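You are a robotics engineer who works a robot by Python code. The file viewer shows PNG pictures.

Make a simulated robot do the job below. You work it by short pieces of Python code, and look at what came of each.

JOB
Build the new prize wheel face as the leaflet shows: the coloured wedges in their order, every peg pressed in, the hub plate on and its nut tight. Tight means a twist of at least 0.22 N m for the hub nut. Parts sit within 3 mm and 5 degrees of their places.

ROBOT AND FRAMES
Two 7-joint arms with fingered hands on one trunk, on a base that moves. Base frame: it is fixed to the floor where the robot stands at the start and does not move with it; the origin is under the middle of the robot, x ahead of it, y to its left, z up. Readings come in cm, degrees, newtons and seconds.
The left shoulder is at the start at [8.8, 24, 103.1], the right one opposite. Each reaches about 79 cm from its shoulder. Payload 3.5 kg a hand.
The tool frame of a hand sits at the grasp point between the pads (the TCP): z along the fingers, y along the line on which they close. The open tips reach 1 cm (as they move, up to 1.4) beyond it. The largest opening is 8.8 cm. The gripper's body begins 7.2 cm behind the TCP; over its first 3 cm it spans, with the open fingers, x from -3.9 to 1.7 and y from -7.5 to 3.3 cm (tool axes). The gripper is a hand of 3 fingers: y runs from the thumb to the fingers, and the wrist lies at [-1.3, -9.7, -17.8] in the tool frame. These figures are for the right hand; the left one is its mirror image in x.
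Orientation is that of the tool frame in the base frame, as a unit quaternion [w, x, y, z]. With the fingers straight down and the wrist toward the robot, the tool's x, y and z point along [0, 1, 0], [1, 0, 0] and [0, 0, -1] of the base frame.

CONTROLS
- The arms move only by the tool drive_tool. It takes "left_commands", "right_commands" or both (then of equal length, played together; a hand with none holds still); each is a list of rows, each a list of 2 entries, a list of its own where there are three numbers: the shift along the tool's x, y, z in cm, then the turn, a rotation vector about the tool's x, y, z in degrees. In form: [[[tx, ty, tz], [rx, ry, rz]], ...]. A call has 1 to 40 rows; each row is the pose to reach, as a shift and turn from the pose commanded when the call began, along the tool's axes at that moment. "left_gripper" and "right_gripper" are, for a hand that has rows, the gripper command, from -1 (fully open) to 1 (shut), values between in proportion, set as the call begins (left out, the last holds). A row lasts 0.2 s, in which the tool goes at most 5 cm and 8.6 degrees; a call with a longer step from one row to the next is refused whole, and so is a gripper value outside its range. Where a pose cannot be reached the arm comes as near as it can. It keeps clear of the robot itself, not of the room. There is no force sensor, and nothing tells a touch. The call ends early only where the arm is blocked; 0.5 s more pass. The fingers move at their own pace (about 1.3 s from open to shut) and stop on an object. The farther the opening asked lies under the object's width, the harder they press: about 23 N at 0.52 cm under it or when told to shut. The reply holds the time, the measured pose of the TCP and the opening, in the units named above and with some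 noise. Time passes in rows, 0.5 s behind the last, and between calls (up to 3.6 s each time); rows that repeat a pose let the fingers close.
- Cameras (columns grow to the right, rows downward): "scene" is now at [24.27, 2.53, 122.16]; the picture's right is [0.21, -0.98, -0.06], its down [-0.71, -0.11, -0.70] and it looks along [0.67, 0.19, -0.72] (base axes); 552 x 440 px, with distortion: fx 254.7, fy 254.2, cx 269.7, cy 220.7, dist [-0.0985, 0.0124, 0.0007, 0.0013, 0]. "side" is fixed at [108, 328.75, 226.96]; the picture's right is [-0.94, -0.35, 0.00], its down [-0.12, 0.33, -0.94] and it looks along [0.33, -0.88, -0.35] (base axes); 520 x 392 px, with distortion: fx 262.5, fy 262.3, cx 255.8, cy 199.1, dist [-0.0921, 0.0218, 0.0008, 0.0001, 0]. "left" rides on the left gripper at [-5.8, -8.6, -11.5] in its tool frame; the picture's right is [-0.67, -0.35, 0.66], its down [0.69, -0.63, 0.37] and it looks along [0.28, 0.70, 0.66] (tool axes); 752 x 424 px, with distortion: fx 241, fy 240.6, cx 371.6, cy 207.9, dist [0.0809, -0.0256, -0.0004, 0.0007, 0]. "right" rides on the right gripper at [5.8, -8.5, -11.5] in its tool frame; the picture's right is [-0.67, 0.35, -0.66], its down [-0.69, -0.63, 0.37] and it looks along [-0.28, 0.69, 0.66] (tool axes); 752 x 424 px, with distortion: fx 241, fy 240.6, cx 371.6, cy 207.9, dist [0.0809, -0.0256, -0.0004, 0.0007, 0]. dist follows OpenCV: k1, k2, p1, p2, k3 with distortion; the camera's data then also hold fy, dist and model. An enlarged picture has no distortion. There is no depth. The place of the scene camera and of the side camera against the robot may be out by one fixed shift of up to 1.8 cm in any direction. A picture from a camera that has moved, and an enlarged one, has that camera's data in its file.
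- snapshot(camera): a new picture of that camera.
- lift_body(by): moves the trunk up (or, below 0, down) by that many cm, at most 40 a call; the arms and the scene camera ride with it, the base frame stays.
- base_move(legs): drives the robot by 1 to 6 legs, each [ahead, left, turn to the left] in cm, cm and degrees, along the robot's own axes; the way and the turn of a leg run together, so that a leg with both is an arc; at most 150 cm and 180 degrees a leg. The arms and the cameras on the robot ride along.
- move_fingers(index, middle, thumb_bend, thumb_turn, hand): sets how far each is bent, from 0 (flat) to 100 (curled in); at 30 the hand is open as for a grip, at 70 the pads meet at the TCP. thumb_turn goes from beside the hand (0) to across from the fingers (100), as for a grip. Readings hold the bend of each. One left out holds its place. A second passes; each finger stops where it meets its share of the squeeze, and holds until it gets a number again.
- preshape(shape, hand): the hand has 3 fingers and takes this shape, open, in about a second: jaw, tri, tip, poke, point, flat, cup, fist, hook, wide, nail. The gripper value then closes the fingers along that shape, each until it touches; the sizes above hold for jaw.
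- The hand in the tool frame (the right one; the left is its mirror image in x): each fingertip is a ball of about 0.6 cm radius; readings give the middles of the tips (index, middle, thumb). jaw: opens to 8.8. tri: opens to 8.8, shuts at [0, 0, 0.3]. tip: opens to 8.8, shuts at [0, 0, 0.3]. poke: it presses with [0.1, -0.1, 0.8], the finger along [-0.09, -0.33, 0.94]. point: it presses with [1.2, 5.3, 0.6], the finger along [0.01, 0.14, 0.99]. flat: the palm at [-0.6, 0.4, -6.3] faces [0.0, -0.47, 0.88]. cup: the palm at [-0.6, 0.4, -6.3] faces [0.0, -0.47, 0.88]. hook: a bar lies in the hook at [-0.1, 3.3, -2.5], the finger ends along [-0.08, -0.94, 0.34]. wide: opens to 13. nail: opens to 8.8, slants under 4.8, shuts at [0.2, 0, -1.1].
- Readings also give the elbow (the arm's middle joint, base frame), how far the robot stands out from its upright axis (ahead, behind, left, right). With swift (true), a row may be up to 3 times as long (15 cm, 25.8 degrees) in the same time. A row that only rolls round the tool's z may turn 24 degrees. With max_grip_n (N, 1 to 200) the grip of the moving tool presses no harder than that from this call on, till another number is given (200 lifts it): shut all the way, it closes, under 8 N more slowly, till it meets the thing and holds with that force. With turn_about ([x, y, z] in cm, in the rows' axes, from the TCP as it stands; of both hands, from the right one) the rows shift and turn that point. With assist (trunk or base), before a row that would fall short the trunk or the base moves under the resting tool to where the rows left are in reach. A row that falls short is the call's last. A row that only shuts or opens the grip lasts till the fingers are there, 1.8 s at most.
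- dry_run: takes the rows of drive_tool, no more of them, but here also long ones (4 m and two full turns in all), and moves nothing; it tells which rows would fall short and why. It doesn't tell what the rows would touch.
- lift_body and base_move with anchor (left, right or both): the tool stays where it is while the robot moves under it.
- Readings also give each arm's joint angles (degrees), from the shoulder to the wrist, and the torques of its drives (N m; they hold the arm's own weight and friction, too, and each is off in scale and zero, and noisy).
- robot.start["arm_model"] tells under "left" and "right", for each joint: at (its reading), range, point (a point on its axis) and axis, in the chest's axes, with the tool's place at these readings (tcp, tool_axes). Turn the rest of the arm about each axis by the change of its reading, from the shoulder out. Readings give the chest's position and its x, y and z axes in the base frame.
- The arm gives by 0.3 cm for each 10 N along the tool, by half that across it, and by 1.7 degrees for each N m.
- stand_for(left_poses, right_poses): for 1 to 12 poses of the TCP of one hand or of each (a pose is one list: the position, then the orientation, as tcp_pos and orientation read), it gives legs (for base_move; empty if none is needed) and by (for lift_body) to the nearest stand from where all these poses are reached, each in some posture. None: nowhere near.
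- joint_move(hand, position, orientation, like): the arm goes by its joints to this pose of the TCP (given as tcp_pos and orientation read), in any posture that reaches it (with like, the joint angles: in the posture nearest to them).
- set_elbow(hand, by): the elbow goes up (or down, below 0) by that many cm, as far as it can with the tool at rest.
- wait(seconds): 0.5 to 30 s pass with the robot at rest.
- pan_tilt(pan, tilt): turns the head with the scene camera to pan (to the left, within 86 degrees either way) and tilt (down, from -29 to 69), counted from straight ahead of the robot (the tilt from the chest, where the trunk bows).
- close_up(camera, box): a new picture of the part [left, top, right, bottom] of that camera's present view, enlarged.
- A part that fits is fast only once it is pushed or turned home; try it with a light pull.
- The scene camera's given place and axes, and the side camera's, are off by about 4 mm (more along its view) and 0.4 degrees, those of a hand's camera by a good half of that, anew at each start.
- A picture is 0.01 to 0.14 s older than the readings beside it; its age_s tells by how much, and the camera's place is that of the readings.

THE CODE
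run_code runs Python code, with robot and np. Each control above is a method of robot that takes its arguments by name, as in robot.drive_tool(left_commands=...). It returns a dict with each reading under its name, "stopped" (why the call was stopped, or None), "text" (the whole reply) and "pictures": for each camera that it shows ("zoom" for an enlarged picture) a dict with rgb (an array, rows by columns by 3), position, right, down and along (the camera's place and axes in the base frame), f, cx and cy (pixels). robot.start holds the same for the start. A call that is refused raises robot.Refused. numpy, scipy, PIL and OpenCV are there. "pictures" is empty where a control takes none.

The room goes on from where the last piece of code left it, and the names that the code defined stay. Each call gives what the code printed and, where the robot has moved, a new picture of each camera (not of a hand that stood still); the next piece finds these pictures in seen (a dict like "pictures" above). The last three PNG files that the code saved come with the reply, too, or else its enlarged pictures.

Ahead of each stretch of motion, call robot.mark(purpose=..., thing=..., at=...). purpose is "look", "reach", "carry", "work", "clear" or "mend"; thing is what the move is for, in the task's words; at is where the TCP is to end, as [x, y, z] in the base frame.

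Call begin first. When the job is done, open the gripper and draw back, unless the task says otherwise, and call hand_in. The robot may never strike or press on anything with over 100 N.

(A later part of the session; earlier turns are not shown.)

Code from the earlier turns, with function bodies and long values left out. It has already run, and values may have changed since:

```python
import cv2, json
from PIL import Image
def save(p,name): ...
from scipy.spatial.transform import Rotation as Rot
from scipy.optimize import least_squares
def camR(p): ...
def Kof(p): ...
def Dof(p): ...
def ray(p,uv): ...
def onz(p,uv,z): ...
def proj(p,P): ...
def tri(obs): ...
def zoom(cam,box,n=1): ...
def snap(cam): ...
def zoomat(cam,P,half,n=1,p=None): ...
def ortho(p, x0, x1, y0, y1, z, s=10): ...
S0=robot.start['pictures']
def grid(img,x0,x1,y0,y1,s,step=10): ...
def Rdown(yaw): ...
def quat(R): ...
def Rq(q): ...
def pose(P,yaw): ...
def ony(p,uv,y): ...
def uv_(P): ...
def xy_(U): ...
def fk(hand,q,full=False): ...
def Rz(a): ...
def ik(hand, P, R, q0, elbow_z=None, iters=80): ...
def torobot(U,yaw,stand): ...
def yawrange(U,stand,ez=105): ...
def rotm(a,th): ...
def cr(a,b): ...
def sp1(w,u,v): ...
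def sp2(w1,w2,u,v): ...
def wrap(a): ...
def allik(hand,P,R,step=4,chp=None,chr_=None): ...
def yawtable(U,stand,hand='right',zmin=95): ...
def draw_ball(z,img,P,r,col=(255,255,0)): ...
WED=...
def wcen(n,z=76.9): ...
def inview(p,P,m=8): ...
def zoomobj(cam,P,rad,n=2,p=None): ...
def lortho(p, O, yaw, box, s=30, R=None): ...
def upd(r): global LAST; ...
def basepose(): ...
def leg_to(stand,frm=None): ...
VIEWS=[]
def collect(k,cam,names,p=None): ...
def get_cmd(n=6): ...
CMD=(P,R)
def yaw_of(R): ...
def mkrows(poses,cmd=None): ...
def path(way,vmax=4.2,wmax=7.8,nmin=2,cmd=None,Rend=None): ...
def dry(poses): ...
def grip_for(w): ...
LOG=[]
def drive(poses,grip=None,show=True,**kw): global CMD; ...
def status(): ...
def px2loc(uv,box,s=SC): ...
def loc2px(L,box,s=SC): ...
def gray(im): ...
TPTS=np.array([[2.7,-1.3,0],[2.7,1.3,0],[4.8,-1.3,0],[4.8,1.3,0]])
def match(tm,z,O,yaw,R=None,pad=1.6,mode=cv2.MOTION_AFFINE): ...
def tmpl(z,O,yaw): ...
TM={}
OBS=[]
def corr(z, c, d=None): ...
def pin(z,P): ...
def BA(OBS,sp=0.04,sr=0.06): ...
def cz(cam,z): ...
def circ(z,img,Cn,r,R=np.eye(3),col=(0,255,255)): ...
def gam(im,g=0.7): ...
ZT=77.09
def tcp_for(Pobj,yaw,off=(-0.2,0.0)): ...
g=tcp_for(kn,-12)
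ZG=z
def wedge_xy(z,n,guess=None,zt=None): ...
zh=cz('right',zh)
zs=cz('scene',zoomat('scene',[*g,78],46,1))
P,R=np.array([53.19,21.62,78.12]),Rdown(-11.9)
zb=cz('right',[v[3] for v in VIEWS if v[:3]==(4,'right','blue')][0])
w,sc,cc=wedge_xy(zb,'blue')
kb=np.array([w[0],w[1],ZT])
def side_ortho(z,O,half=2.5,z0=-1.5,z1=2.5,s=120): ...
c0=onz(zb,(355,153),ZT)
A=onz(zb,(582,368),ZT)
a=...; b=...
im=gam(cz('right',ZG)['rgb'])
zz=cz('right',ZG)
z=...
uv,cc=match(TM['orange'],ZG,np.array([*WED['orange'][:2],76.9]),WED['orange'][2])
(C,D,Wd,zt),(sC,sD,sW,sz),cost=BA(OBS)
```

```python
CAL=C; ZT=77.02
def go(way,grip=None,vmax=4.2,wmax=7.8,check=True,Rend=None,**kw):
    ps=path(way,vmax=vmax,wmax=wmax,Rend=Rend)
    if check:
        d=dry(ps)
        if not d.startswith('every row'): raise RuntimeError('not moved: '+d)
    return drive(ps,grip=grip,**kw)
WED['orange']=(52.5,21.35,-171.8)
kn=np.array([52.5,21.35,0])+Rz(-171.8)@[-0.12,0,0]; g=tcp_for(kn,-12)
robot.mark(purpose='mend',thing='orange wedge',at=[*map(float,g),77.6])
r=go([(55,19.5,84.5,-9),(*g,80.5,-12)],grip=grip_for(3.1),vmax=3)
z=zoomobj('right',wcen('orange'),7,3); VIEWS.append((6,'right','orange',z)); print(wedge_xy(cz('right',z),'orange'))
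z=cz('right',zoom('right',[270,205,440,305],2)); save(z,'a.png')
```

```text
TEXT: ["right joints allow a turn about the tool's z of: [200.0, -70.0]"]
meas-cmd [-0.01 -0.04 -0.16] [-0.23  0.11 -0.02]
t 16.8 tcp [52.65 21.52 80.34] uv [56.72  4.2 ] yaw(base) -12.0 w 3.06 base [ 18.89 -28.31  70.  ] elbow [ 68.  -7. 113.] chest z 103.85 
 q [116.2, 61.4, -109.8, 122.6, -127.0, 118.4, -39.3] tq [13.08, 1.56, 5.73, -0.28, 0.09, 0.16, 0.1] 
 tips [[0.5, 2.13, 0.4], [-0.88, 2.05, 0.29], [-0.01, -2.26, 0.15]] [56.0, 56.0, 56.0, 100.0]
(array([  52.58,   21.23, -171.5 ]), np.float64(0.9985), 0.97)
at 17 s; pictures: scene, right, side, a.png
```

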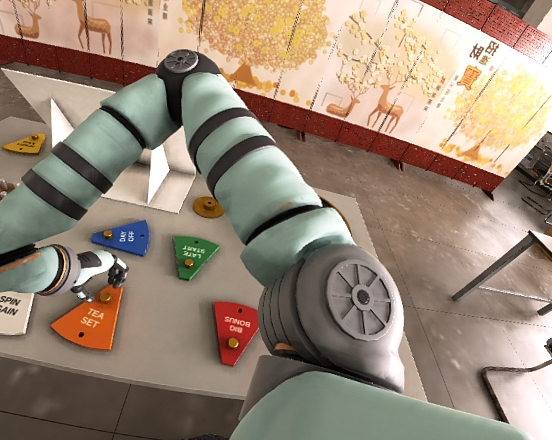

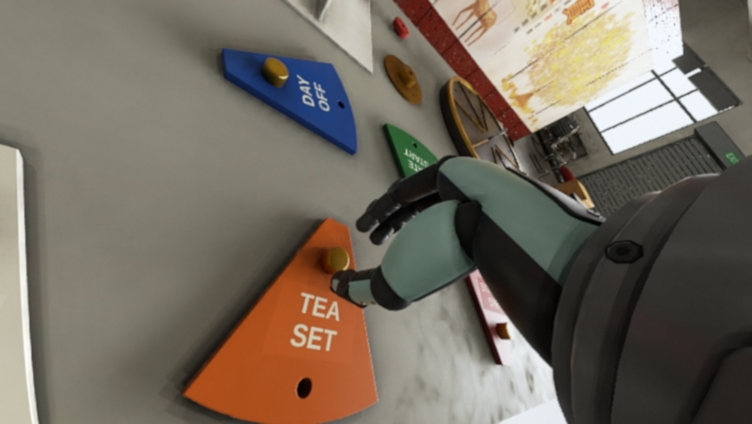

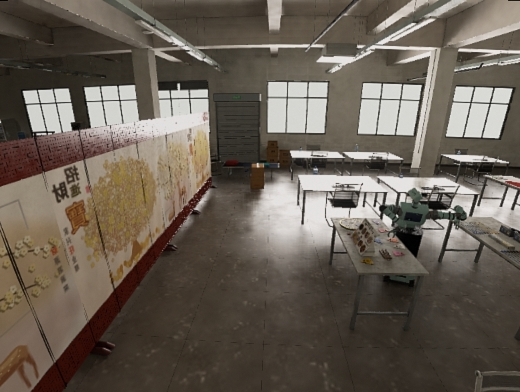

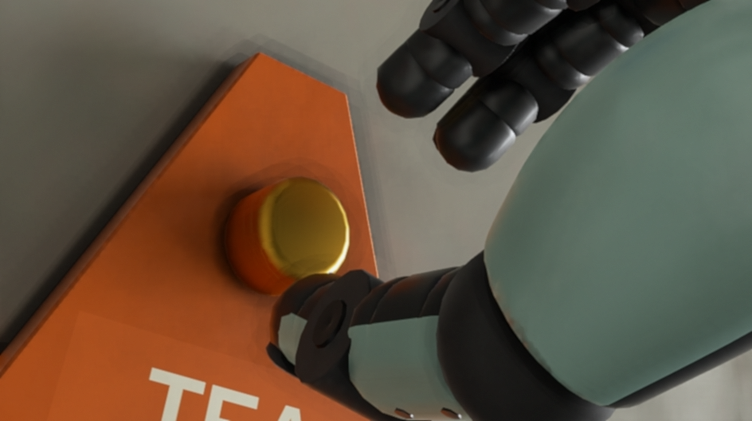

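```python
kn=np.array([52.56,21.27,0])+Rz(-171.5)@[-0.12,0,0]; g=tcp_for(kn,-12)
r=go([(*g,77.6,-12)],vmax=1.2,check=False)
z=cz('right',zoom('right',[270,205,440,305],2)); save(z,'a.png'); print(R.T@(z['position']-CMD[0]))
z=zoomat('scene',[*g,78],46,2); save(z,'b.png')
```

```text
TEXT: ["right joints allow a turn about the tool's z of: [200.0, -70.0]"]
meas-cmd [-0.08 -0.09  0.12] [-0.25 -0.06 -0.02]
t 17.9 tcp [52.64 21.39 77.72] uv [56.67  4.08] yaw(base) -12.0 w 3.07 base [ 18.89 -28.31  70.  ] elbow [ 67.  -6. 111.] chest z 103.94 
 q [112.3, 59.7, -110.5, 121.2, -129.1, 115.9, -36.6] tq [11.03, 1.26, 3.68, -0.38, 0.15, -0.48, 0.03] 
 tips [[0.46, 2.05, 0.28], [-0.88, 2.05, 0.29], [-0.01, -2.26, 0.15]] [56.0, 56.0, 56.0, 100.0]
[  5.54  -8.47 -11.72]
at 18 s; pictures: scene, right, side, a.png, b.png
```

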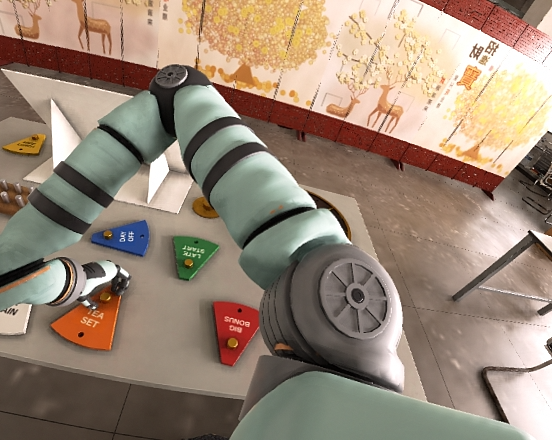

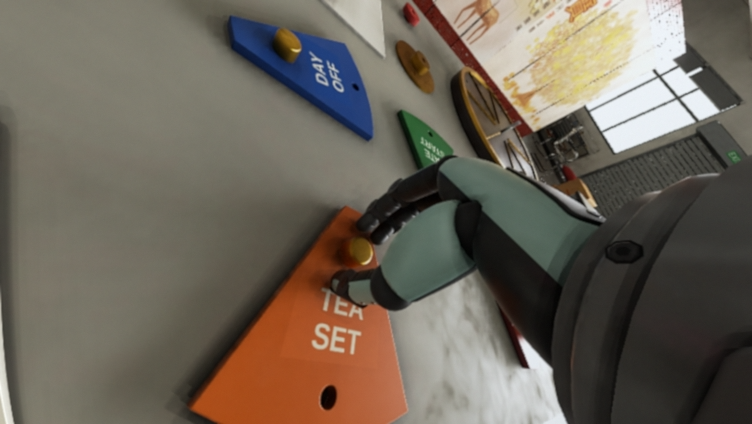

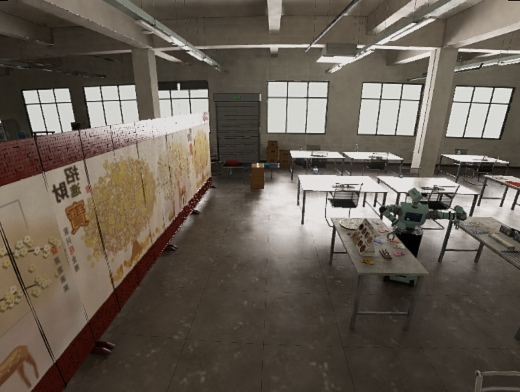

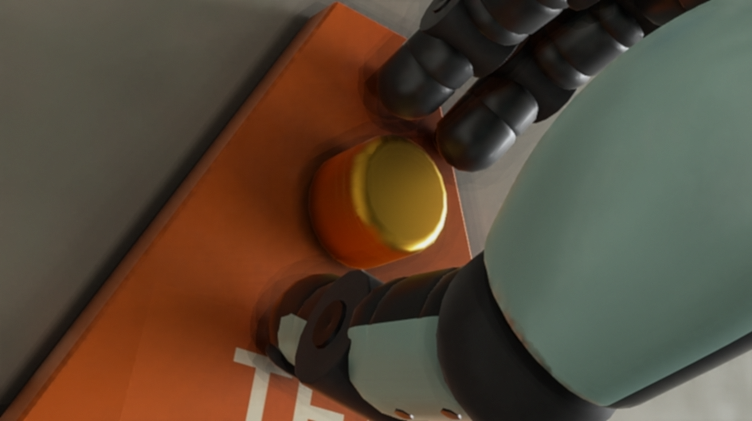

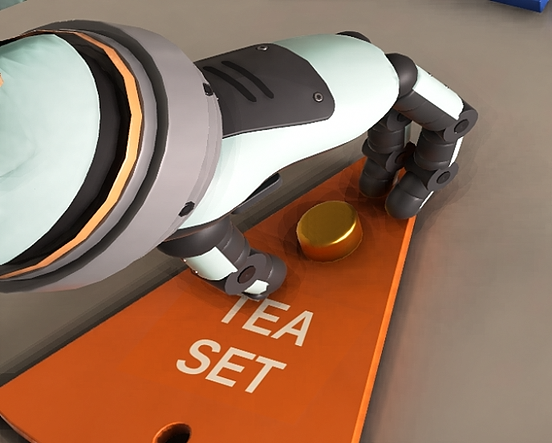

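```python
r=drive([CMD],grip=1,max_grip_n=14)
z=cz('right',zoom('right',[270,205,440,305],2)); save(z,'a.png')
ZG=zoomobj('right',wcen('orange'),7,3)
robot.mark(purpose='carry',thing='orange wedge',at=[93.9,-11.8,81])
r=go([(*g,80.6,-12)],vmax=0.9,check=False)
z=cz('right',zoom('right',[270,205,440,305],2)); save(z,'b.png')
z=zoomat('scene',[*g,79],46,2); save(z,'c.png')
```

```text
TEXT: ["right joints allow a turn about the tool's z of: [200.0, -70.0]"]
meas-cmd [ 0.11 -0.1   0.41] [-0.03 -0.32 -0.09]
t 18.6 tcp [52.83 21.38 78.01] uv [56.85  4.01] yaw(base) -12.1 w 1.83 base [ 18.9  -28.31  70.  ] elbow [ 68.  -6. 111.] chest z 103.93 
 q [112.4, 59.7, -110.6, 121.2, -129.1, 116.1, -36.6] tq [11.0, 0.14, 4.26, 0.09, 0.1, -1.39, -0.03] 
 tips [[0.54, 1.81, 0.38], [-0.87, 1.43, 0.31], [0.04, -1.62, 0.38]] [58.0, 63.0, 61.0, 100.0]
TEXT: ["right joints allow a turn about the tool's z of: [200.0, -70.0]"]
meas-cmd [-0.   -0.    0.04] [-0.23  0.11 -0.02]
t 19.9 tcp [52.72 21.48 80.64] uv [56.78  4.14] yaw(base) -12.0 w 0.71 base [ 18.89 -28.31  70.  ] elbow [ 68.  -7. 113.] chest z 103.84 
 q [116.5, 61.8, -110.1, 122.9, -126.9, 118.2, -39.3] tq [13.62, 1.04, 5.48, -0.98, 0.06, 0.32, 0.1] 
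 tips [[0.58, 0.69, 0.46], [-0.98, 0.62, 0.25], [-0.02, -1.53, 0.16]] [69.0, 70.0, 62.0, 100.0]
at 20 s; pictures: scene, right, side, a.png, b.png, c.png
```

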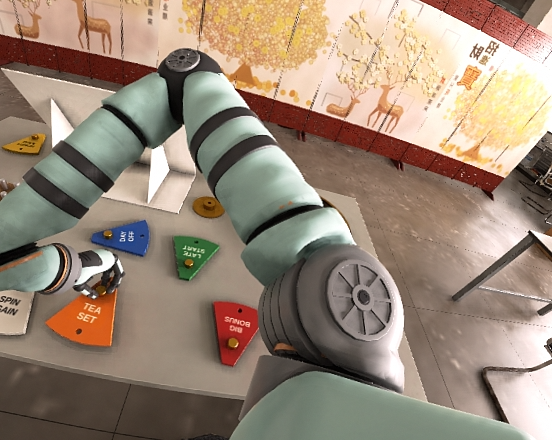

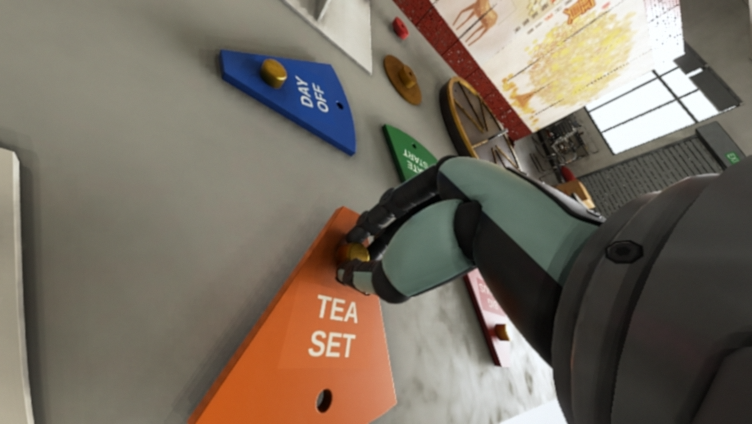

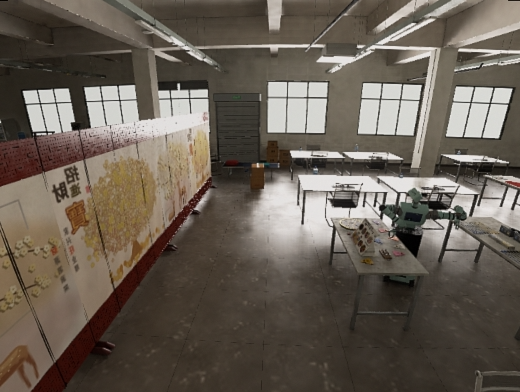

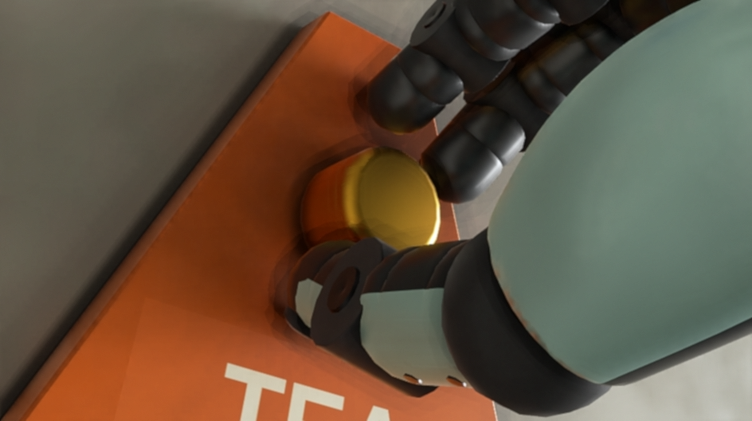

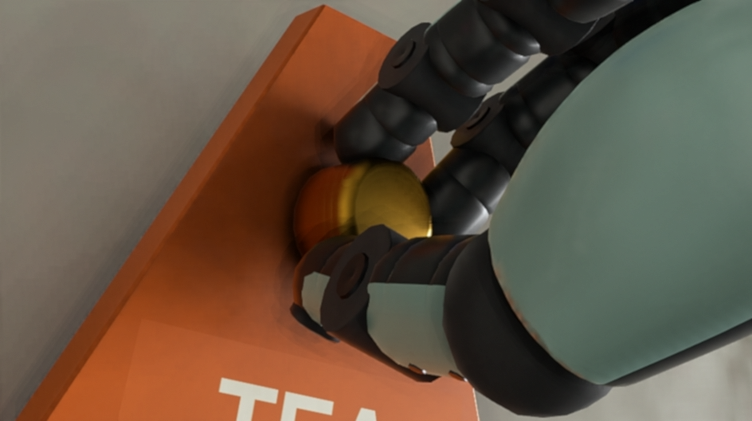

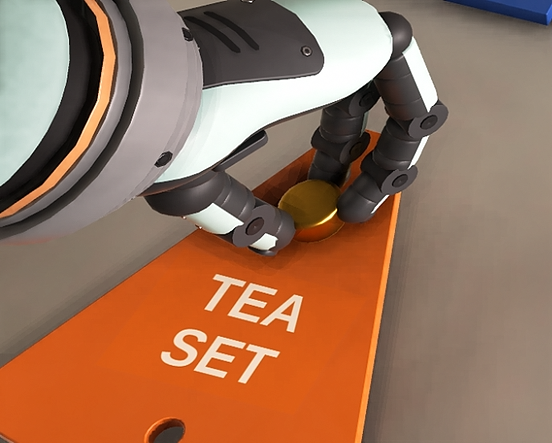

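```python
from scipy.ndimage import map_coordinates, gaussian_filter1d
def edge_search(z,P,Tn,w,sig=1.0,pol=None,img=None):
    """for 3D points P with tangents Tn find the strongest colour edge along the image normal within w px"""
    img=z['rgb'].astype(np.float32) if img is None else img
    u=pin(z,P); t=pin(z,P+0.01*Tn)-u; t/=np.linalg.norm(t,axis=1)[:,None]; n=np.c_[-t[:,1],t[:,0]]
    s=np.arange(-w-3,w+3.01,0.5); prof=0
    for o in (-2,-1,0,1,2):
        q=u[:,None,:]+n[:,None,:]*s[None,:,None]+t[:,None,:]*o
        prof=prof+np.stack([map_coordinates(img[...,c],[q[...,1],q[...,0]],order=1,mode='nearest') for c in range(img.shape[2])],-1)/5
    gr=gaussian_filter1d(prof,sig*2,axis=1,order=1)*2
    mag=np.linalg.norm(gr,axis=2); mag[:,:6]=0; mag[:,-6:]=0
    i=mag.argmax(1).clip(1,len(s)-2); k=np.arange(len(P)); a,b,c=mag[k,i-1],mag[k,i],mag[k,i+1]
    d=s[i]+0.5*np.clip(0.5*(a-c)/(a-2*b+c-1e-9),-1,1)
    H,W=img.shape[:2]; ok=(u[:,0]>w+3)&(u[:,0]<W-w-3)&(u[:,1]>w+3)&(u[:,1]<H-w-3)&(b>2.0)&(i>6)&(i<len(s)-7)
    return u+n*d[:,None],n,ok,b
def fit_edges(views,model,x0,ws=(12,6,3),prior=None,mask=None,fs=0.6):
    x=np.array(x0,float)
    for w in ws:
        data=[]
        for z in views:
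            P,Tn,key=model(x,z,None); e,n,ok,b=edge_search(z,P,Tn,w)
            if mask is not None: ok&=mask(z,e)
            data.append((z,key,e,n,ok))
        def f(y):
            r=[((pin(z,model(y,z,key)[0])-e)*n).sum(1)[ok] for z,key,e,n,ok in data]
            if prior is not None: r.append(prior(y))
            return np.concatenate(r)
        s=least_squares(f,x,loss='cauchy',f_scale=max(fs,w/6),diff_step=None,x_scale='jac'); x=s.x
    r=f(x); return x,dict(n=len(r),inl=int((np.abs(r)<1).sum()),rms=float(np.sqrt(np.mean(r[np.abs(r)<1.5]**2))),data=data)
def overlay(z,model,x,info=None,k=0,g_=0.8):
    im=gam(z['rgb'],g_); P=model(x,z,None)[0]
    for u in pin(z,P):
        if np.all(np.abs(u)<5000): cv2.circle(im,tuple(np.round(u*16).astype(int).tolist()),16,(0,255,255),-1,cv2.LINE_AA,4)
    return im
WG=dict(xn=-3.45,hn=1.03,R=14.9,c=-6.45,xh=7.0,rh=0.45,th=0.7)
def wedge_curves(G):
    t=np.tan(np.radians(22.5)); xs=np.linspace(5,9,400); xc=np.interp(0,np.hypot(xs-G['c'],G['hn']+(xs-G['xn'])*t)-G['R'],xs); yc=G['hn']+(xc-G['xn'])*t
    P=[];N=[];K=[]
    for sg in (1,-1):
        s=np.linspace(0.03,0.97,36); P.append(np.c_[G['xn']+s*(xc-G['xn']),sg*(G['hn']+s*(yc-G['hn']))]); N.append(np.tile([-np.sin(np.radians(22.5)),sg*np.cos(np.radians(22.5))],(36,1))); K+=[0]*36
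    a=np.linspace(-0.95,0.95,36)*np.arctan2(yc,xc-G['c']); P.append(np.c_[G['c']+G['R']*np.cos(a),G['R']*np.sin(a)]); N.append(np.c_[np.cos(a),np.sin(a)]); K+=[0]*36
    s=np.linspace(-0.8,0.8,10); P.append(np.c_[0*s+G['xn'],s*G['hn']]); N.append(np.tile([-1.,0],(10,1))); K+=[0]*10
    a=np.linspace(0,2*np.pi,20,endpoint=False); P.append(np.c_[G['xh']+G['rh']*np.cos(a),G['rh']*np.sin(a)]); N.append(-np.c_[np.cos(a),np.sin(a)]); K+=[1]*20
    P=np.vstack(P);N=np.vstack(N); return np.c_[P,0*P[:,0]],np.c_[N,0*P[:,0]],np.array(K)
def wedge_pts(O,R,G,z,key):
    P,N,K=wedge_curves(G)
    if key is None:
        v=R.T@(z['position']-O)-P; key=((v*N).sum(1)>0)&(K==0)
    P=P.copy(); P[key,2]=-G['th']
    return P@R.T+O,np.cross([0,0,1.],N)@R.T,key
gk=['hn','R','xh','rh','th']
def mk(x): G=dict(WG); G.update(dict(zip(gk,x[3:]))); return G
def model(x,z,key): return wedge_pts(np.array([x[0],x[1],ZT]),Rz(x[2]),mk(x),z,key)
for n,ks in [('orange',(2,3)),('blue',(3,5)),('white',(2,))]:
  for k in ks:
    z=corr([v[3] for v in VIEWS if v[:3]==(k,'right',n)][0],CAL['right'],D[k,'right'])
    x,info=fit_edges([z],model,[*Wd[n][:3],*[WG[a] for a in gk]],ws=(14,7,4,3)); np.set_printoptions(precision=3); print(n,k,x,info['n'],info['inl'],round(info['rms'],2))
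    if k==3: Image.fromarray(overlay(z,model,x)).save('a.png' if n=='orange' else 'b.png')
np.set_printoptions(precision=2)
```

```text
orange 2 [  53.084   21.446 -169.889    1.043   15.164    7.013    0.436   -0.983] 136 131 0.29
orange 3 [  53.099   21.451 -169.824    1.013   14.959    7.028    0.443    0.014] 133 123 0.32
blue 3 [ 64.854  31.595 -54.383   1.117  14.658   6.792   0.419   0.745] 136 135 0.14
blue 5 [ 64.696  31.781 -54.31    1.04   14.969   7.053   0.424   0.643] 138 133 0.38
white 2 [  47.183   35.483 -159.831    0.73    15.012    7.13     0.423    0.387] 80 61 0.45
at 20 s; pictures: a.png, b.png
```

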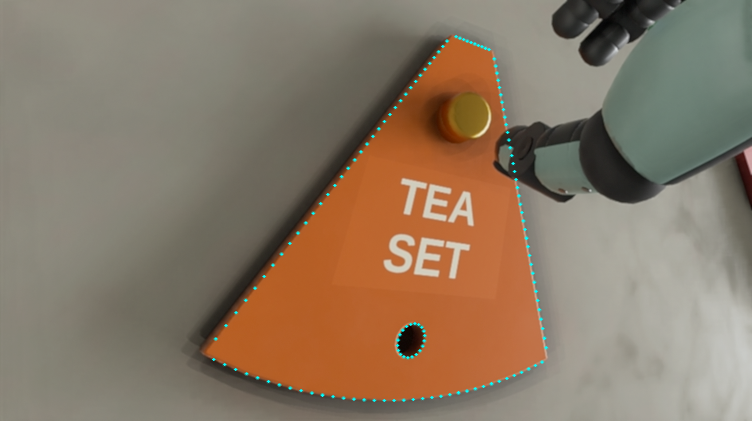

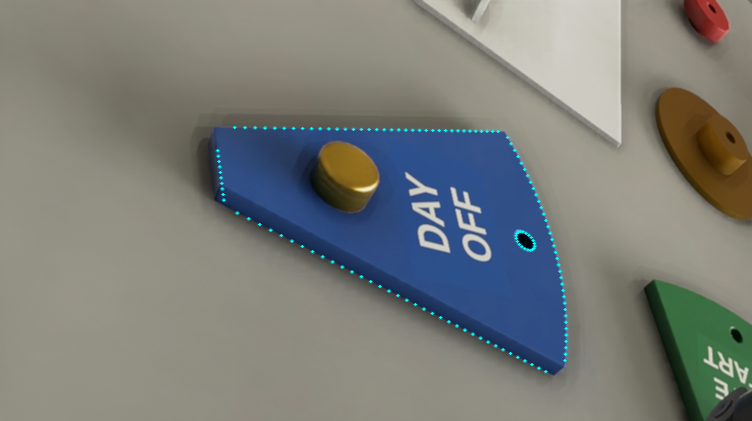

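```python
WG=dict(xn=-3.45,hn=1.02,R=14.96,c=-6.45,xh=7.03,rh=0.445,th=0.7)
WP,WN,WK=wedge_curves(WG); WT=np.cross([0,0,1.],WN)
def wedge_top(O,R,z,key):
    if key is None:
        v=R.T@(z['position']-O)-WP; vis=((v*WN).sum(1)>0)&(WK==0)
        a=pin(z,WP@R.T+O); b=pin(z,(WP-[0,0,0.7])@R.T+O); t=pin(z,(WP+0.01*WT)@R.T+O)-a; t/=np.linalg.norm(t,axis=1)[:,None]
        sep=np.abs((b-a)[:,0]*t[:,1]-(b-a)[:,1]*t[:,0]); key=~(vis&(sep<7))
    return WP[key]@R.T+O,WT[key]@R.T,key
def flat_model(x,z,key): return wedge_top(np.array([x[0],x[1],ZT]),Rz(x[2]),z,key)
TM2={}
def make_template(n,z,x): TM2[n]=tmpl(z,np.array([x[0],x[1],ZT]),x[2])
z=corr([v[3] for v in VIEWS if v[:3]==(3,'right','orange')][0],CAL['right'],D[3,'right'])
x,info=fit_edges([z],flat_model,[53.099,21.451,-169.824],ws=(4,3)); print(x,info['n'],info['inl'],info['rms']); make_template('orange',z,x)
# nominal camera mount in the tool frame, for reading the tool's pose from a picture
MP=np.array([5.83,-8.53,-11.55]); MR=camR({'right':[-0.670,0.3495,-0.6545],'down':[-0.685,-0.6305,0.365],'along':[-0.285,0.693,0.662]})
def tool_from(p):
    R=camR(p).T@MR; return np.array(p['position'])-R@MP,R
def in_tool(z):
    q=dict(z); q['position']=MP.copy(); q['right'],q['down'],q['along']=MR; return corr(q,CAL['right'])
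FLIP=np.array([[0,1,0],[1,0,0],[0,0,-1.]])   # tool axes -> level axes (ahead, left, up)
def in_hand(z):
    q=in_tool(z); q['position']=FLIP@q['position']
    for k in ('right','down','along'): q[k]=FLIP@q[k]
    return q
def R6(x): return Rot.from_rotvec([x[4],x[5],0],degrees=True).as_matrix()@Rz(x[3])
def free_model(x,z,key): return wedge_top(np.array(x[:3]),R6(x),z,key)
def held_wedge(n,rel,x0=None,name='a.png',usetext=True):
    x=np.array(x0 if x0 is not None else [-0.1,-0.2,-0.9,rel,0,0],float)
    p=in_hand(snap('right')); z=in_hand(zoomobj('right',x[:3]+Rz(x[3])@[2.5,0,0],7.2,3,p))
    pri=None
    if usetext:
        for it in range(3):
            uv,cc=match(TM2[n],z,x[:3],0,R6(x),pad=1.2,mode=cv2.MOTION_HOMOGRAPHY if False else cv2.MOTION_AFFINE)
            x=least_squares(lambda y:(pin(z,TPTS@R6(y).T+y[:3])-uv).ravel(),x).x
        print('text',x,round(cc,3)); pri=lambda y:3*(pin(z,TPTS@R6(y).T+y[:3])-uv).ravel()
    x,info=fit_edges([z],free_model,x,ws=(6,4,3),prior=pri); print('held',x,info['n'],info['inl'],round(info['rms'],2))
    Image.fromarray(overlay(z,free_model,x)).save(name); return x
HW=held_wedge('orange',-160)
print(tool_from(snap('right'))[0],CMD[0])
```

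```text
[  53.1    21.45 -169.83] 98 89 0.3029653207319803
text [  -0.31    0.     -0.97 -155.96    5.53   -3.18] 0.985
held [  -0.31    0.     -0.96 -155.86    5.73   -3.2 ] 102 89 0.46
[52.76 21.5  80.65] [52.72 21.48 80.6 ]
at 20 s; pictures: a.png
```

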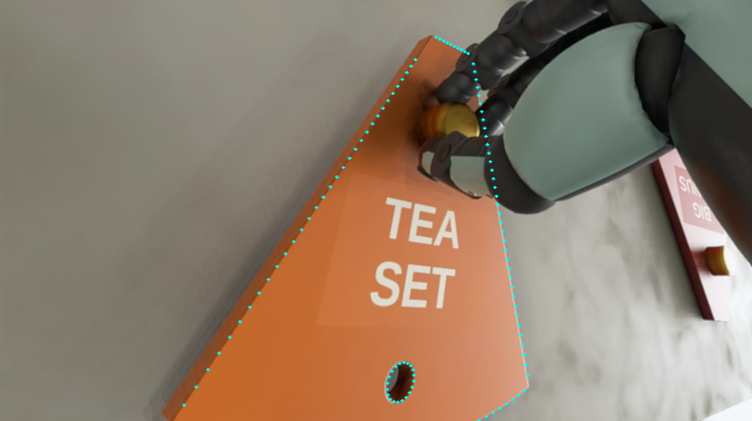

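```python
def W_(u,v,z,yaw): return (*xy_([u,v]),z,yaw+18.0)
r=go([W_(60,4,84.5,-29),W_(73,-4,87,-15),W_(82,-22,88,8),W_(85.5,-39,88,31)],vmax=3.6,wmax=6)
HW=held_wedge('orange',0,HW)
```

```text
Traceback (most recent call last):
  File "code33", line 3, in <module>
    r=go([W_(60,4,84.5,-29),W_(73,-4,87,-15),W_(82,-22,88,8),W_(85.5,-39,88,31)],vmax=3.6,wmax=6)
  File "code28", line 7, in go
    if not d.startswith('every row'): raise RuntimeError('not moved: '+d)
                                      ^^^^^^^^^^^^^^^^^^^^^^^^^^^^^^^^^^^
RuntimeError: not moved: right hand would fall short: row 12, 13, 14, 15, 16, 17, 18 (row 12: joint 2 at its end (1 is at the shoulder); short by 1.7 cm and 2.0 degrees; another posture of the arm reaches the last pose; with assist the robot looks for a place from which the rows are in reach)
at 20 s; pictures: scene, side
```

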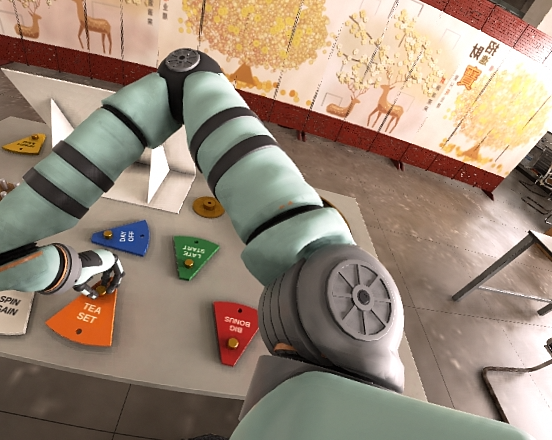

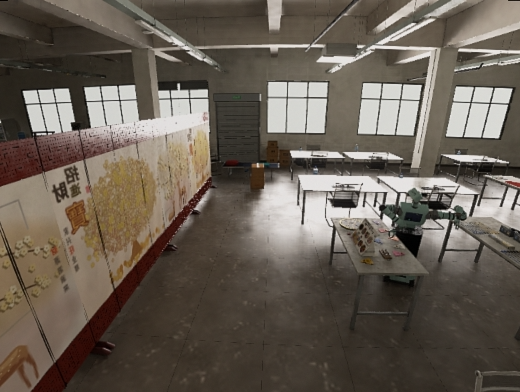

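```python
def listsol(U,y,stand=None,step=12,sgn=1):
    sol=[x for x in allik('right',*torobot(U,y,basepose() if stand is None else stand),step=step) if x[0][5]*sgn>0]
    st=basepose() if stand is None else stand
    print(U,y)
    for x in sol: print('   ',x[0].round(),(Rz(st[2])@x[1]+[st[0],st[1],0]).round(),round(x[2]))
listsol((73,-4,87),-15); listsol((82,-22,88),8); listsol((85.5,-39,88),31); listsol((86.5,-39.6,80),34)
```

```text
(73, -4, 87) -15
    [ -66.  117.   76.  125. -149.  122.  -88.] [ 73. -28. 113.] 0
    [ -54.  117.   64.  125. -147.  119.  -86.] [ 73. -28. 114.] 12
    [ -42.  118.   52.  126. -143.  117.  -84.] [ 73. -28. 114.] 18
    [ -30.  120.   39.  126. -140.  113.  -81.] [ 72. -28. 116.] 18
    [ -18.  124.   25.  127. -134.  107.  -77.] [ 71. -27. 117.] 17
    [  -6.  139.    6.  128. -118.   85.  -66.] [ 67. -24. 123.] 8
    [  54.  101.  -38.  132. -161.  137.  -98.] [ 75. -29. 109.] 3
    [ 66. -12.  52. 132.  62. 128. 138.] [44. -2. 84.] 11
    [  66.  103.  -52.  132. -157.  132.  -94.] [ 75. -29. 110.] 7
    [ 78. -19.  65. 133.  68. 109. 146.] [40.  0. 88.] 4
    [  78.  104.  -65.  133. -155.  129.  -92.] [ 75. -28. 111.] 9
    [ 90. -22.  78. 133.  71.  94. 150.] [38.  2. 93.] 1
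    [  90.  104.  -78.  133. -154.  127.  -90.] [ 74. -28. 112.] 10
    [ 102.  104.  -92.  133. -153.  125.  -88.] [ 74. -28. 113.] 11
    [114. -22. 105. 133.  76.  68. 157.] [ 35.   4. 102.] 1
    [ 114.  104. -105.  133. -152.  123.  -86.] [ 74. -28. 113.] 11
    [126. -18. 118. 133.  77.  55. 161.] [ 35.   4. 108.] 5
    [ 126.  103. -118.  133. -151.  120.  -85.] [ 74. -28. 114.] 11
    [138. -10. 132. 132.  77.  38. 166.] [ 37.   3. 114.] 6
    [ 138.  102. -132.  132. -149.  117.  -82.] [ 74. -28. 115.] 12
    [ 150.  100. -145.  132. -146.  113.  -79.] [ 73. -27. 116.] 2
(82, -22, 88) 8
    [ -66.   67.   73.  133. -146.   86. -128.] [ 63. -52. 109.] 0
    [ -54.   64.   69.  133. -152.   97. -138.] [ 64. -52. 104.] 11
    [ -42.   60.   66.  134. -160.  109. -149.] [ 64. -51.  99.] 4
    [ -6.  45.  64. 135. 150. 157. 153.] [ 64. -42.  85.] 7
    [ 66.  22.  87. 136.  74. 157.  62.] [62. -7. 86.] 7
    [ 78.  22.  92. 136.  83. 137.  67.] [61. -3. 91.] 8
    [ 90.  23.  98. 136.  88. 120.  69.] [61.  0. 97.] 8
    [102.  25. 103. 136.  92. 105.  69.] [ 60.   1. 103.] 8
    [114.  29. 107. 136.  96.  90.  68.] [ 60.   1. 110.] 8
    [126.  33. 111. 135. 100.  75.  66.] [ 60.  -1. 116.] 9
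    [138.  38. 114. 135. 105.  61.  62.] [ 60.  -4. 122.] 9
    [150.  44. 116. 135. 112.  48.  56.] [ 60.  -9. 126.] 9
    [162.  50. 117. 134. 122.  35.  46.] [ 60. -14. 130.] 8
(85.5, -39, 88) 31
    [ -66.   41.   74.  113. -107.   64.  164.] [ 52. -58. 105.] 0
    [ -54.   38.   79.  113. -119.   80.  158.] [ 53. -57.  99.] 12
    [-54. 146. -79. 113.  75. 101.  29.] [ 70. -19. 116.] 1
    [ -42.   36.   84.  113. -132.   96.  150.] [ 54. -55.  93.] 22
    [-42. 145. -84. 113.  74.  92.  31.] [ 70. -21. 119.] 2
    [ -30.   36.   89.  113. -147.  113.  138.] [ 56. -52.  89.] 17
    [-30. 145. -89. 113.  73.  83.  33.] [ 68. -23. 121.] 2
    [-18. 145. -94. 113.  71.  74.  36.] [ 67. -25. 123.] 2
    [ -6. 145. -99. 113.  69.  66.  39.] [ 66. -27. 125.] 2
    [   6.  147. -103.  113.   65.   57.   43.] [ 64. -30. 126.] 0
    [ 78.  65. 114. 111.  62. 155.   5.] [ 74. -17. 101.] 9
    [ 90.  68. 112. 110.  68. 137.  14.] [ 74. -17. 105.] 27
    [102.  71. 109. 110.  71. 124.  18.] [ 74. -17. 110.] 34
    [114.  74. 105. 110.  73. 112.  22.] [ 73. -18. 113.] 34
    [126.  76. 101. 110.  73. 102.  24.] [ 72. -19. 117.] 34
    [138.  77.  96. 110.  74.  93.  27.] [ 71. -21. 119.] 32
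    [150.  77.  91. 109.  74.  84.  29.] [ 70. -23. 122.] 20
    [162.  77.  86. 110.  73.  75.  32.] [ 69. -25. 124.] 8
(86.5, -39.6, 80) 34
    [ -66.   44.   59.  107. -101.   46.  162.] [ 54. -58. 105.] 0
    [-66. 139. -59. 107.  85.  94.  24.] [ 73. -22. 112.] 0
    [ -54.   38.   64.  107. -114.   63.  156.] [ 53. -57.  98.] 12
    [-54. 136. -64. 107.  83.  87.  24.] [ 72. -24. 115.] 11
    [ -42.   33.   71.  108. -127.   79.  148.] [ 53. -55.  92.] 24
    [-42. 134. -71. 108.  82.  80.  25.] [ 72. -25. 116.] 13
    [ -30.   30.   78.  108. -141.   96.  137.] [ 53. -52.  87.] 23
    [-30. 133. -78. 108.  81.  74.  26.] [ 71. -27. 118.] 14
    [ -18.   28.   86.  108. -156.  112.  124.] [ 55. -48.  83.] 8
    [-18. 132. -86. 108.  79.  68.  27.] [ 70. -29. 119.] 15
    [ -6. 132. -94. 108.  77.  63.  28.] [ 70. -30. 120.] 15
    [  6.  30. 101. 108. 161. 146.  84.] [ 60. -38.  78.] 3
    [   6.  133. -101.  108.   75.   57.   30.] [ 69. -32. 121.] 14
    [  18.  134. -109.  108.   73.   51.   32.] [ 68. -34. 121.] 13
    [  30.  136. -115.  107.   69.   45.   35.] [ 67. -36. 122.] 11
    [  42.  139. -121.  107.   64.   37.   39.] [ 65. -39. 122.] 8
    [  54.  143. -126.  107.   56.   29.   47.] [ 63. -42. 121.] 4
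    [ 66.  59. 129. 106.  81. 147.  12.] [ 74. -18.  95.] 17
    [ 78.  67. 130. 105.  82. 130.  15.] [ 75. -18. 101.] 17
    [ 90.  73. 129. 105.  82. 116.  17.] [ 75. -19. 106.] 18
    [102.  79. 126. 104.  82. 104.  19.] [ 75. -20. 110.] 21
    [114.  83. 121. 104.  81.  95.  20.] [ 74. -22. 113.] 26
    [126.  86. 115. 104.  81.  87.  21.] [ 74. -24. 115.] 32
    [138.  88. 109. 103.  81.  80.  22.] [ 73. -26. 117.] 32
    [150.  89. 101. 103.  80.  74.  23.] [ 72. -27. 118.] 20
    [162.  90.  94. 103.  80.  68.  24.] [ 71. -29. 120.] 8
at 20 s; pictures: none, as the robot has not moved
```

```python
def rebase(Wp,new,old=None):
    """a world waypoint (x,y,z,yaw) as reached from stand 'new', expressed as if from stand 'old' (default: the present one)"""
    old=basepose() if old is None else old
    U=uv_(Wp[:2]); d=Rz(old[2]-new[2])@[U[0]-new[0],U[1]-new[1],0]
    return (*xy_([old[0]+d[0],old[1]+d[1]]),Wp[2],Wp[3]+old[2]-new[2])
def dryway(way,**k):
    ps=path(way,vmax=k.get('vmax',8),wmax=k.get('wmax',15)); return len(ps),dry(ps[:40])
lift=W_(59,5,86.5,-25)
for S1 in [(16,-25.6,30),(16,-28,38)]:
    print(S1,dryway([lift]+[rebase(w,S1) for w in [W_(80,-33,88,-10),W_(85.5,-39,88,31),W_(86.5,-39.6,80,34),W_(86.5,-39.6,80,44)]]))
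    listsol((86.5,-39.6,80),34,S1,step=16)
```

```text
(16, -25.6, 30) (10, 'right hand would fall short: row 10 (row 10: joint 7 at its end (1 is at the shoulder); short by 0.1 cm and 8.0 degrees; another posture of the arm reaches the last pose; with assist the robot looks for a place from which the rows are in reach)')
(86.5, -39.6, 80) 34
    [-34. 137.   5.  94.  -1.   8. 128.] [ 60. -53. 118.] 10
    [ 46.  21.  49. 100. 148. 134.  96.] [ 57. -41.  80.] 16
    [  46.  101.  -49.  100. -103.   37. -171.] [ 58. -63. 108.] 1
    [ 62.  10.  67. 101. 122. 139.  71.] [ 59. -32.  83.] 25
    [  62.  103.  -67.  101. -101.   34. -170.] [ 58. -62. 109.] 2
    [ 78.   6.  85. 101. 109. 131.  58.] [ 61. -26.  89.] 29
    [  78.  104.  -85.  101. -100.   32. -169.] [ 59. -62. 110.] 3
    [ 94.   7. 103. 101. 103. 117.  51.] [ 62. -23.  96.] 30
    [  94.  103. -103.  101.  -98.   29. -168.] [ 59. -61. 111.] 4
    [110.  14. 121. 101.  98.  98.  47.] [ 63. -23. 105.] 26
    [ 110.  102. -121.  101.  -97.   26. -168.] [ 59. -61. 112.] 4
    [126.  29. 140. 100.  94.  72.  44.] [ 64. -28. 115.] 7
    [ 126.  100. -140.  100.  -93.   22. -167.] [ 59. -60. 113.] 5
(16, -28, 38) (10, 'right hand would fall short: row 10 (row 10: joint 7 at its end (1 is at the shoulder); short by 0.1 cm and 8.0 degrees; another posture of the arm reaches the last pose; with assist the robot looks for a place from which the rows are in reach)')
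(86.5, -39.6, 80) 34
    [ -66.  108.   54.   99.  -97.   27. -166.] [ 59. -61. 112.] 0
    [ -50.  107.   39.   99.  -98.   29. -166.] [ 59. -62. 111.] 6
    [ -34.  104.   26.  100. -101.   33. -167.] [ 59. -62. 110.] 5
    [ -18.   97.   17.  101. -109.   42. -171.] [ 58. -64. 106.] 1
    [-18. 134. -17. 101.  47.   7.  82.] [ 61. -52. 119.] 13
    [  -2.  121.  -20.  102.  -79.   13. -167.] [ 60. -58. 116.] 5
    [  14.   52.   32.  104. -157.  100.  148.] [ 56. -58.  85.] 7
    [  14.  116.  -32.  104.  -88.   19. -164.] [ 60. -59. 114.] 8
    [  30.  115.  -46.  104.  -92.   22. -164.] [ 60. -60. 114.] 8
    [ 46.  20.  61. 105. 137. 142.  84.] [ 59. -37.  80.] 22
    [  46.  114.  -61.  105.  -95.   23. -164.] [ 60. -60. 113.] 8
    [ 62.  13.  77. 106. 115. 144.  62.] [ 60. -30.  83.] 20
    [  62.  114.  -77.  106.  -97.   24. -164.] [ 60. -61. 113.] 8
    [ 78.  12.  92. 106. 105. 135.  51.] [ 62. -24.  90.] 29
    [  78.  114.  -92.  106.  -98.   25. -164.] [ 59. -61. 112.] 8
    [ 94.  14. 107. 105. 100. 119.  45.] [ 64. -22.  97.] 37
    [  94.  114. -107.  105. -100.   26. -165.] [ 59. -61. 112.] 7
    [110.  22. 123. 105.  97.  99.  42.] [ 65. -22. 106.] 24
    [ 110.  114. -123.  105. -102.   28. -165.] [ 59. -61. 112.] 7
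    [126.  37. 138. 104.  94.  73.  40.] [ 66. -28. 115.] 9
    [ 126.  115. -138.  104. -104.   29. -166.] [ 59. -62. 111.] 6
at 20 s; pictures: scene, side
```

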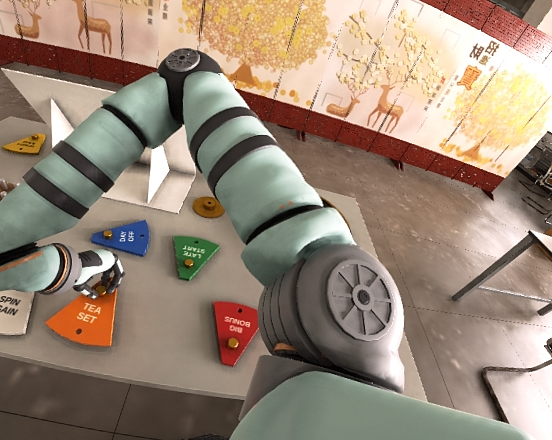

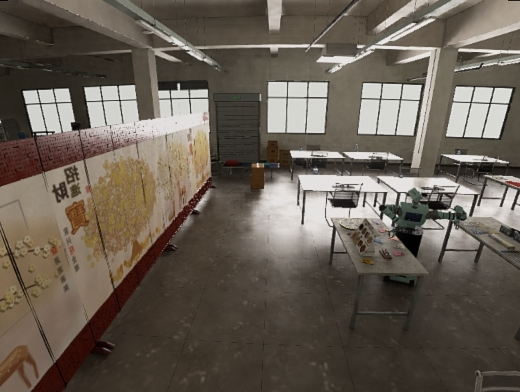

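```python
sc=cz('scene',S0['scene']); print('feet',uv_(onz(sc,(397,362),0)),uv_(onz(sc,(124,392),0)))
for S1 in [(16,-28,38),(16,-33,40),(16,-36,44)]:
    ps=path([lift]+[rebase(w,S1) for w in [W_(80,-33,88,-10),W_(85.5,-39,88,25),W_(86.5,-39.6,81,28)]],vmax=6,wmax=10); n=len(ps)
    for y in range(30,52,2):
        w=rebase(W_(86.5,-39.6,81,y),S1); ps.append((np.array(w[:3]),Rdown(w[3])))
    print(S1,n,dry(ps)[:150])
```

```text
feet [ 47.89 -56.09   0.  ] [49.41 65.42  0.  ]
(16, -28, 38) 12 right hand would fall short: row 18, 19, 20, 21, 22, 23 (row 18: joint 7 at its end (1 is at the shoulder); short by 0.1 cm and 4.0 degrees; another p
(16, -33, 40) 12 right hand would fall short: row 20, 21, 22, 23 (row 20: joint 7 at its end (1 is at the shoulder); short by 0.0 cm and 3.0 degrees; another posture o
(16, -36, 44) 11 right hand would fall short: row 20, 21, 22 (row 20: joint 7 at its end (1 is at the shoulder); short by 0.0 cm and 3.0 degrees; another posture of th
at 20 s; pictures: scene, side
```

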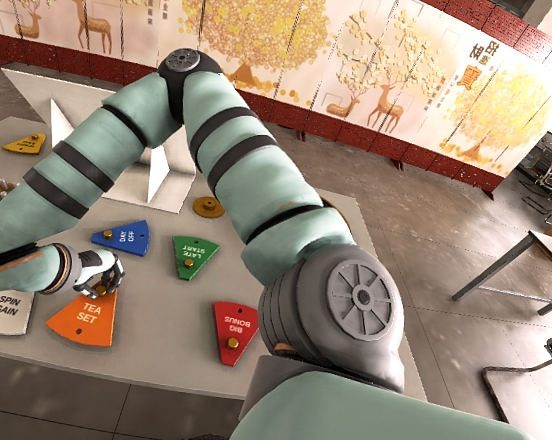

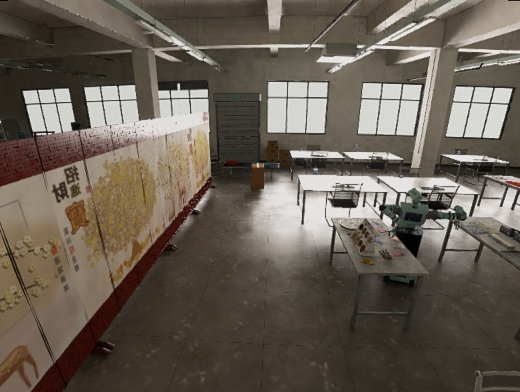

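```python
def base_to(*stands):
    global CMD
    legs=[];frm=basepose()
    for s in stands: legs.append(leg_to(s,frm)); frm=np.array(s,float)
    r=upd(robot.base_move(legs=legs))
    extra=[l for l in r['text'].split('\n') if not l.startswith(('left_','right_','time_s','trunk travel','robot x','stands out','chest ','head pan'))]
    P,R,e=get_cmd(); CMD=(P,R); print(extra,'cmd',P,'meas-cmd',np.array(r['right_tcp_pos'])-P,'base',basepose(),'w',r['right_grip_width'])
    return r
r=go([W_(58,4.5,84,-28),W_(62,5,87.5,-15)],vmax=2.6,wmax=6,show=False)
r=base_to((16.2,-31,40)); status()
```

```text
TEXT: ["right joints allow a turn about the tool's z of: [230.0, -110.0]"]
[] cmd [74.04 -0.97 87.54] meas-cmd [-0.02  0.05 -0.04] base [ 16.42 -30.97  40.  ] w 0.6
t 23.4 tcp [74.02 -0.92 87.5 ] uv [ 70.11 -23.75] yaw(base) -27.1 w 0.6 base [ 16.42 -30.97  40.  ] elbow [ 67. -43. 118.] chest z 103.87 
 q [131.0, 73.7, -117.3, 126.2, -131.6, 117.7, -63.1] tq [12.78, 0.24, 5.59, -1.43, -0.13, 0.23, 0.14] 
 tips [[0.44, 0.67, 0.44], [-1.01, 0.49, 0.27], [0.1, -1.61, 0.33]] [68.0, 70.0, 62.0, 100.0]
at 23 s; pictures: scene, right, left, side
```

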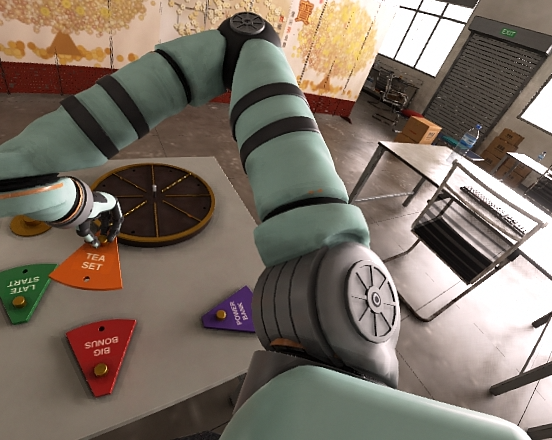

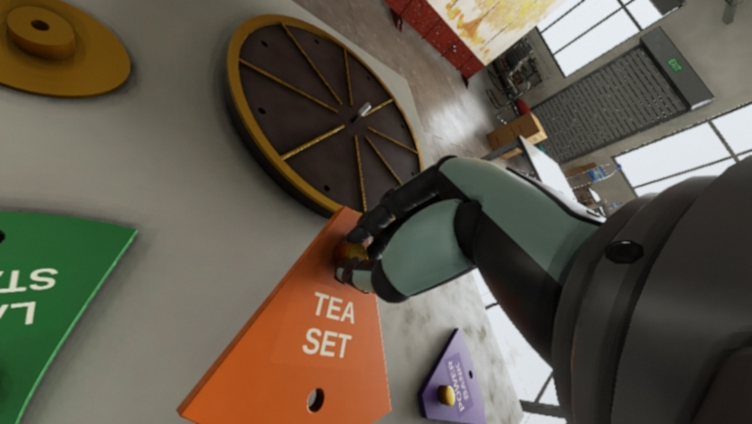

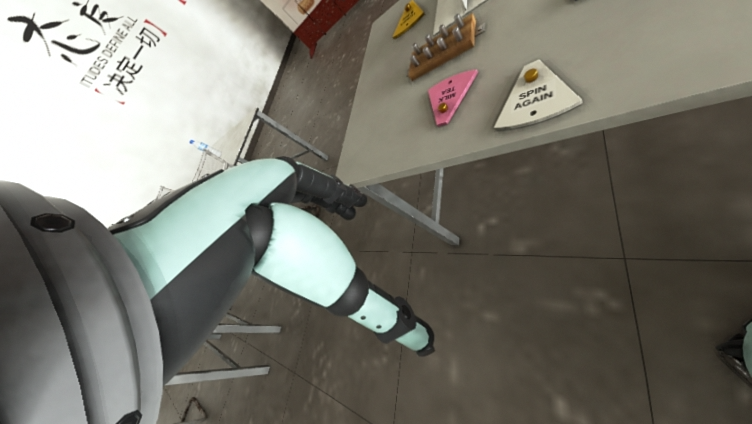

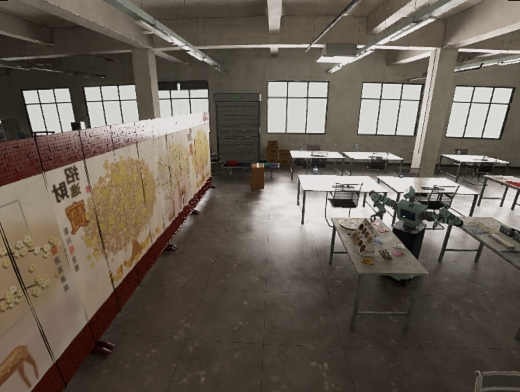

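```python
HW=held_wedge('orange',0,HW,'c.png')
ZW1=zoom('right',[215,5,435,225],3); ZW2=zoom('scene',[85,150,225,262],3)
VIEWS.append((7,'right','wheel',ZW1)); VIEWS.append((7,'scene','wheel',ZW2))
a=collect(7,'right',['green','plate','purple']); b=collect(7,'scene',['green','red','purple','plate'])
Image.fromarray(cv2.resize(gam(ZW1['rgb']),None,fx=2,fy=2,interpolation=cv2.INTER_CUBIC)).save('a.png')
Image.fromarray(cv2.resize(gam(ZW2['rgb']),None,fx=2,fy=2,interpolation=cv2.INTER_CUBIC)).save('b.png')
```

```text
text [  -0.31    0.06   -0.97 -159.43    5.13   -3.42] 0.996
held [  -0.29    0.04   -0.96 -159.83    6.41   -2.61] 89 63 0.46
at 23 s; pictures: c.png, a.png, b.png
```

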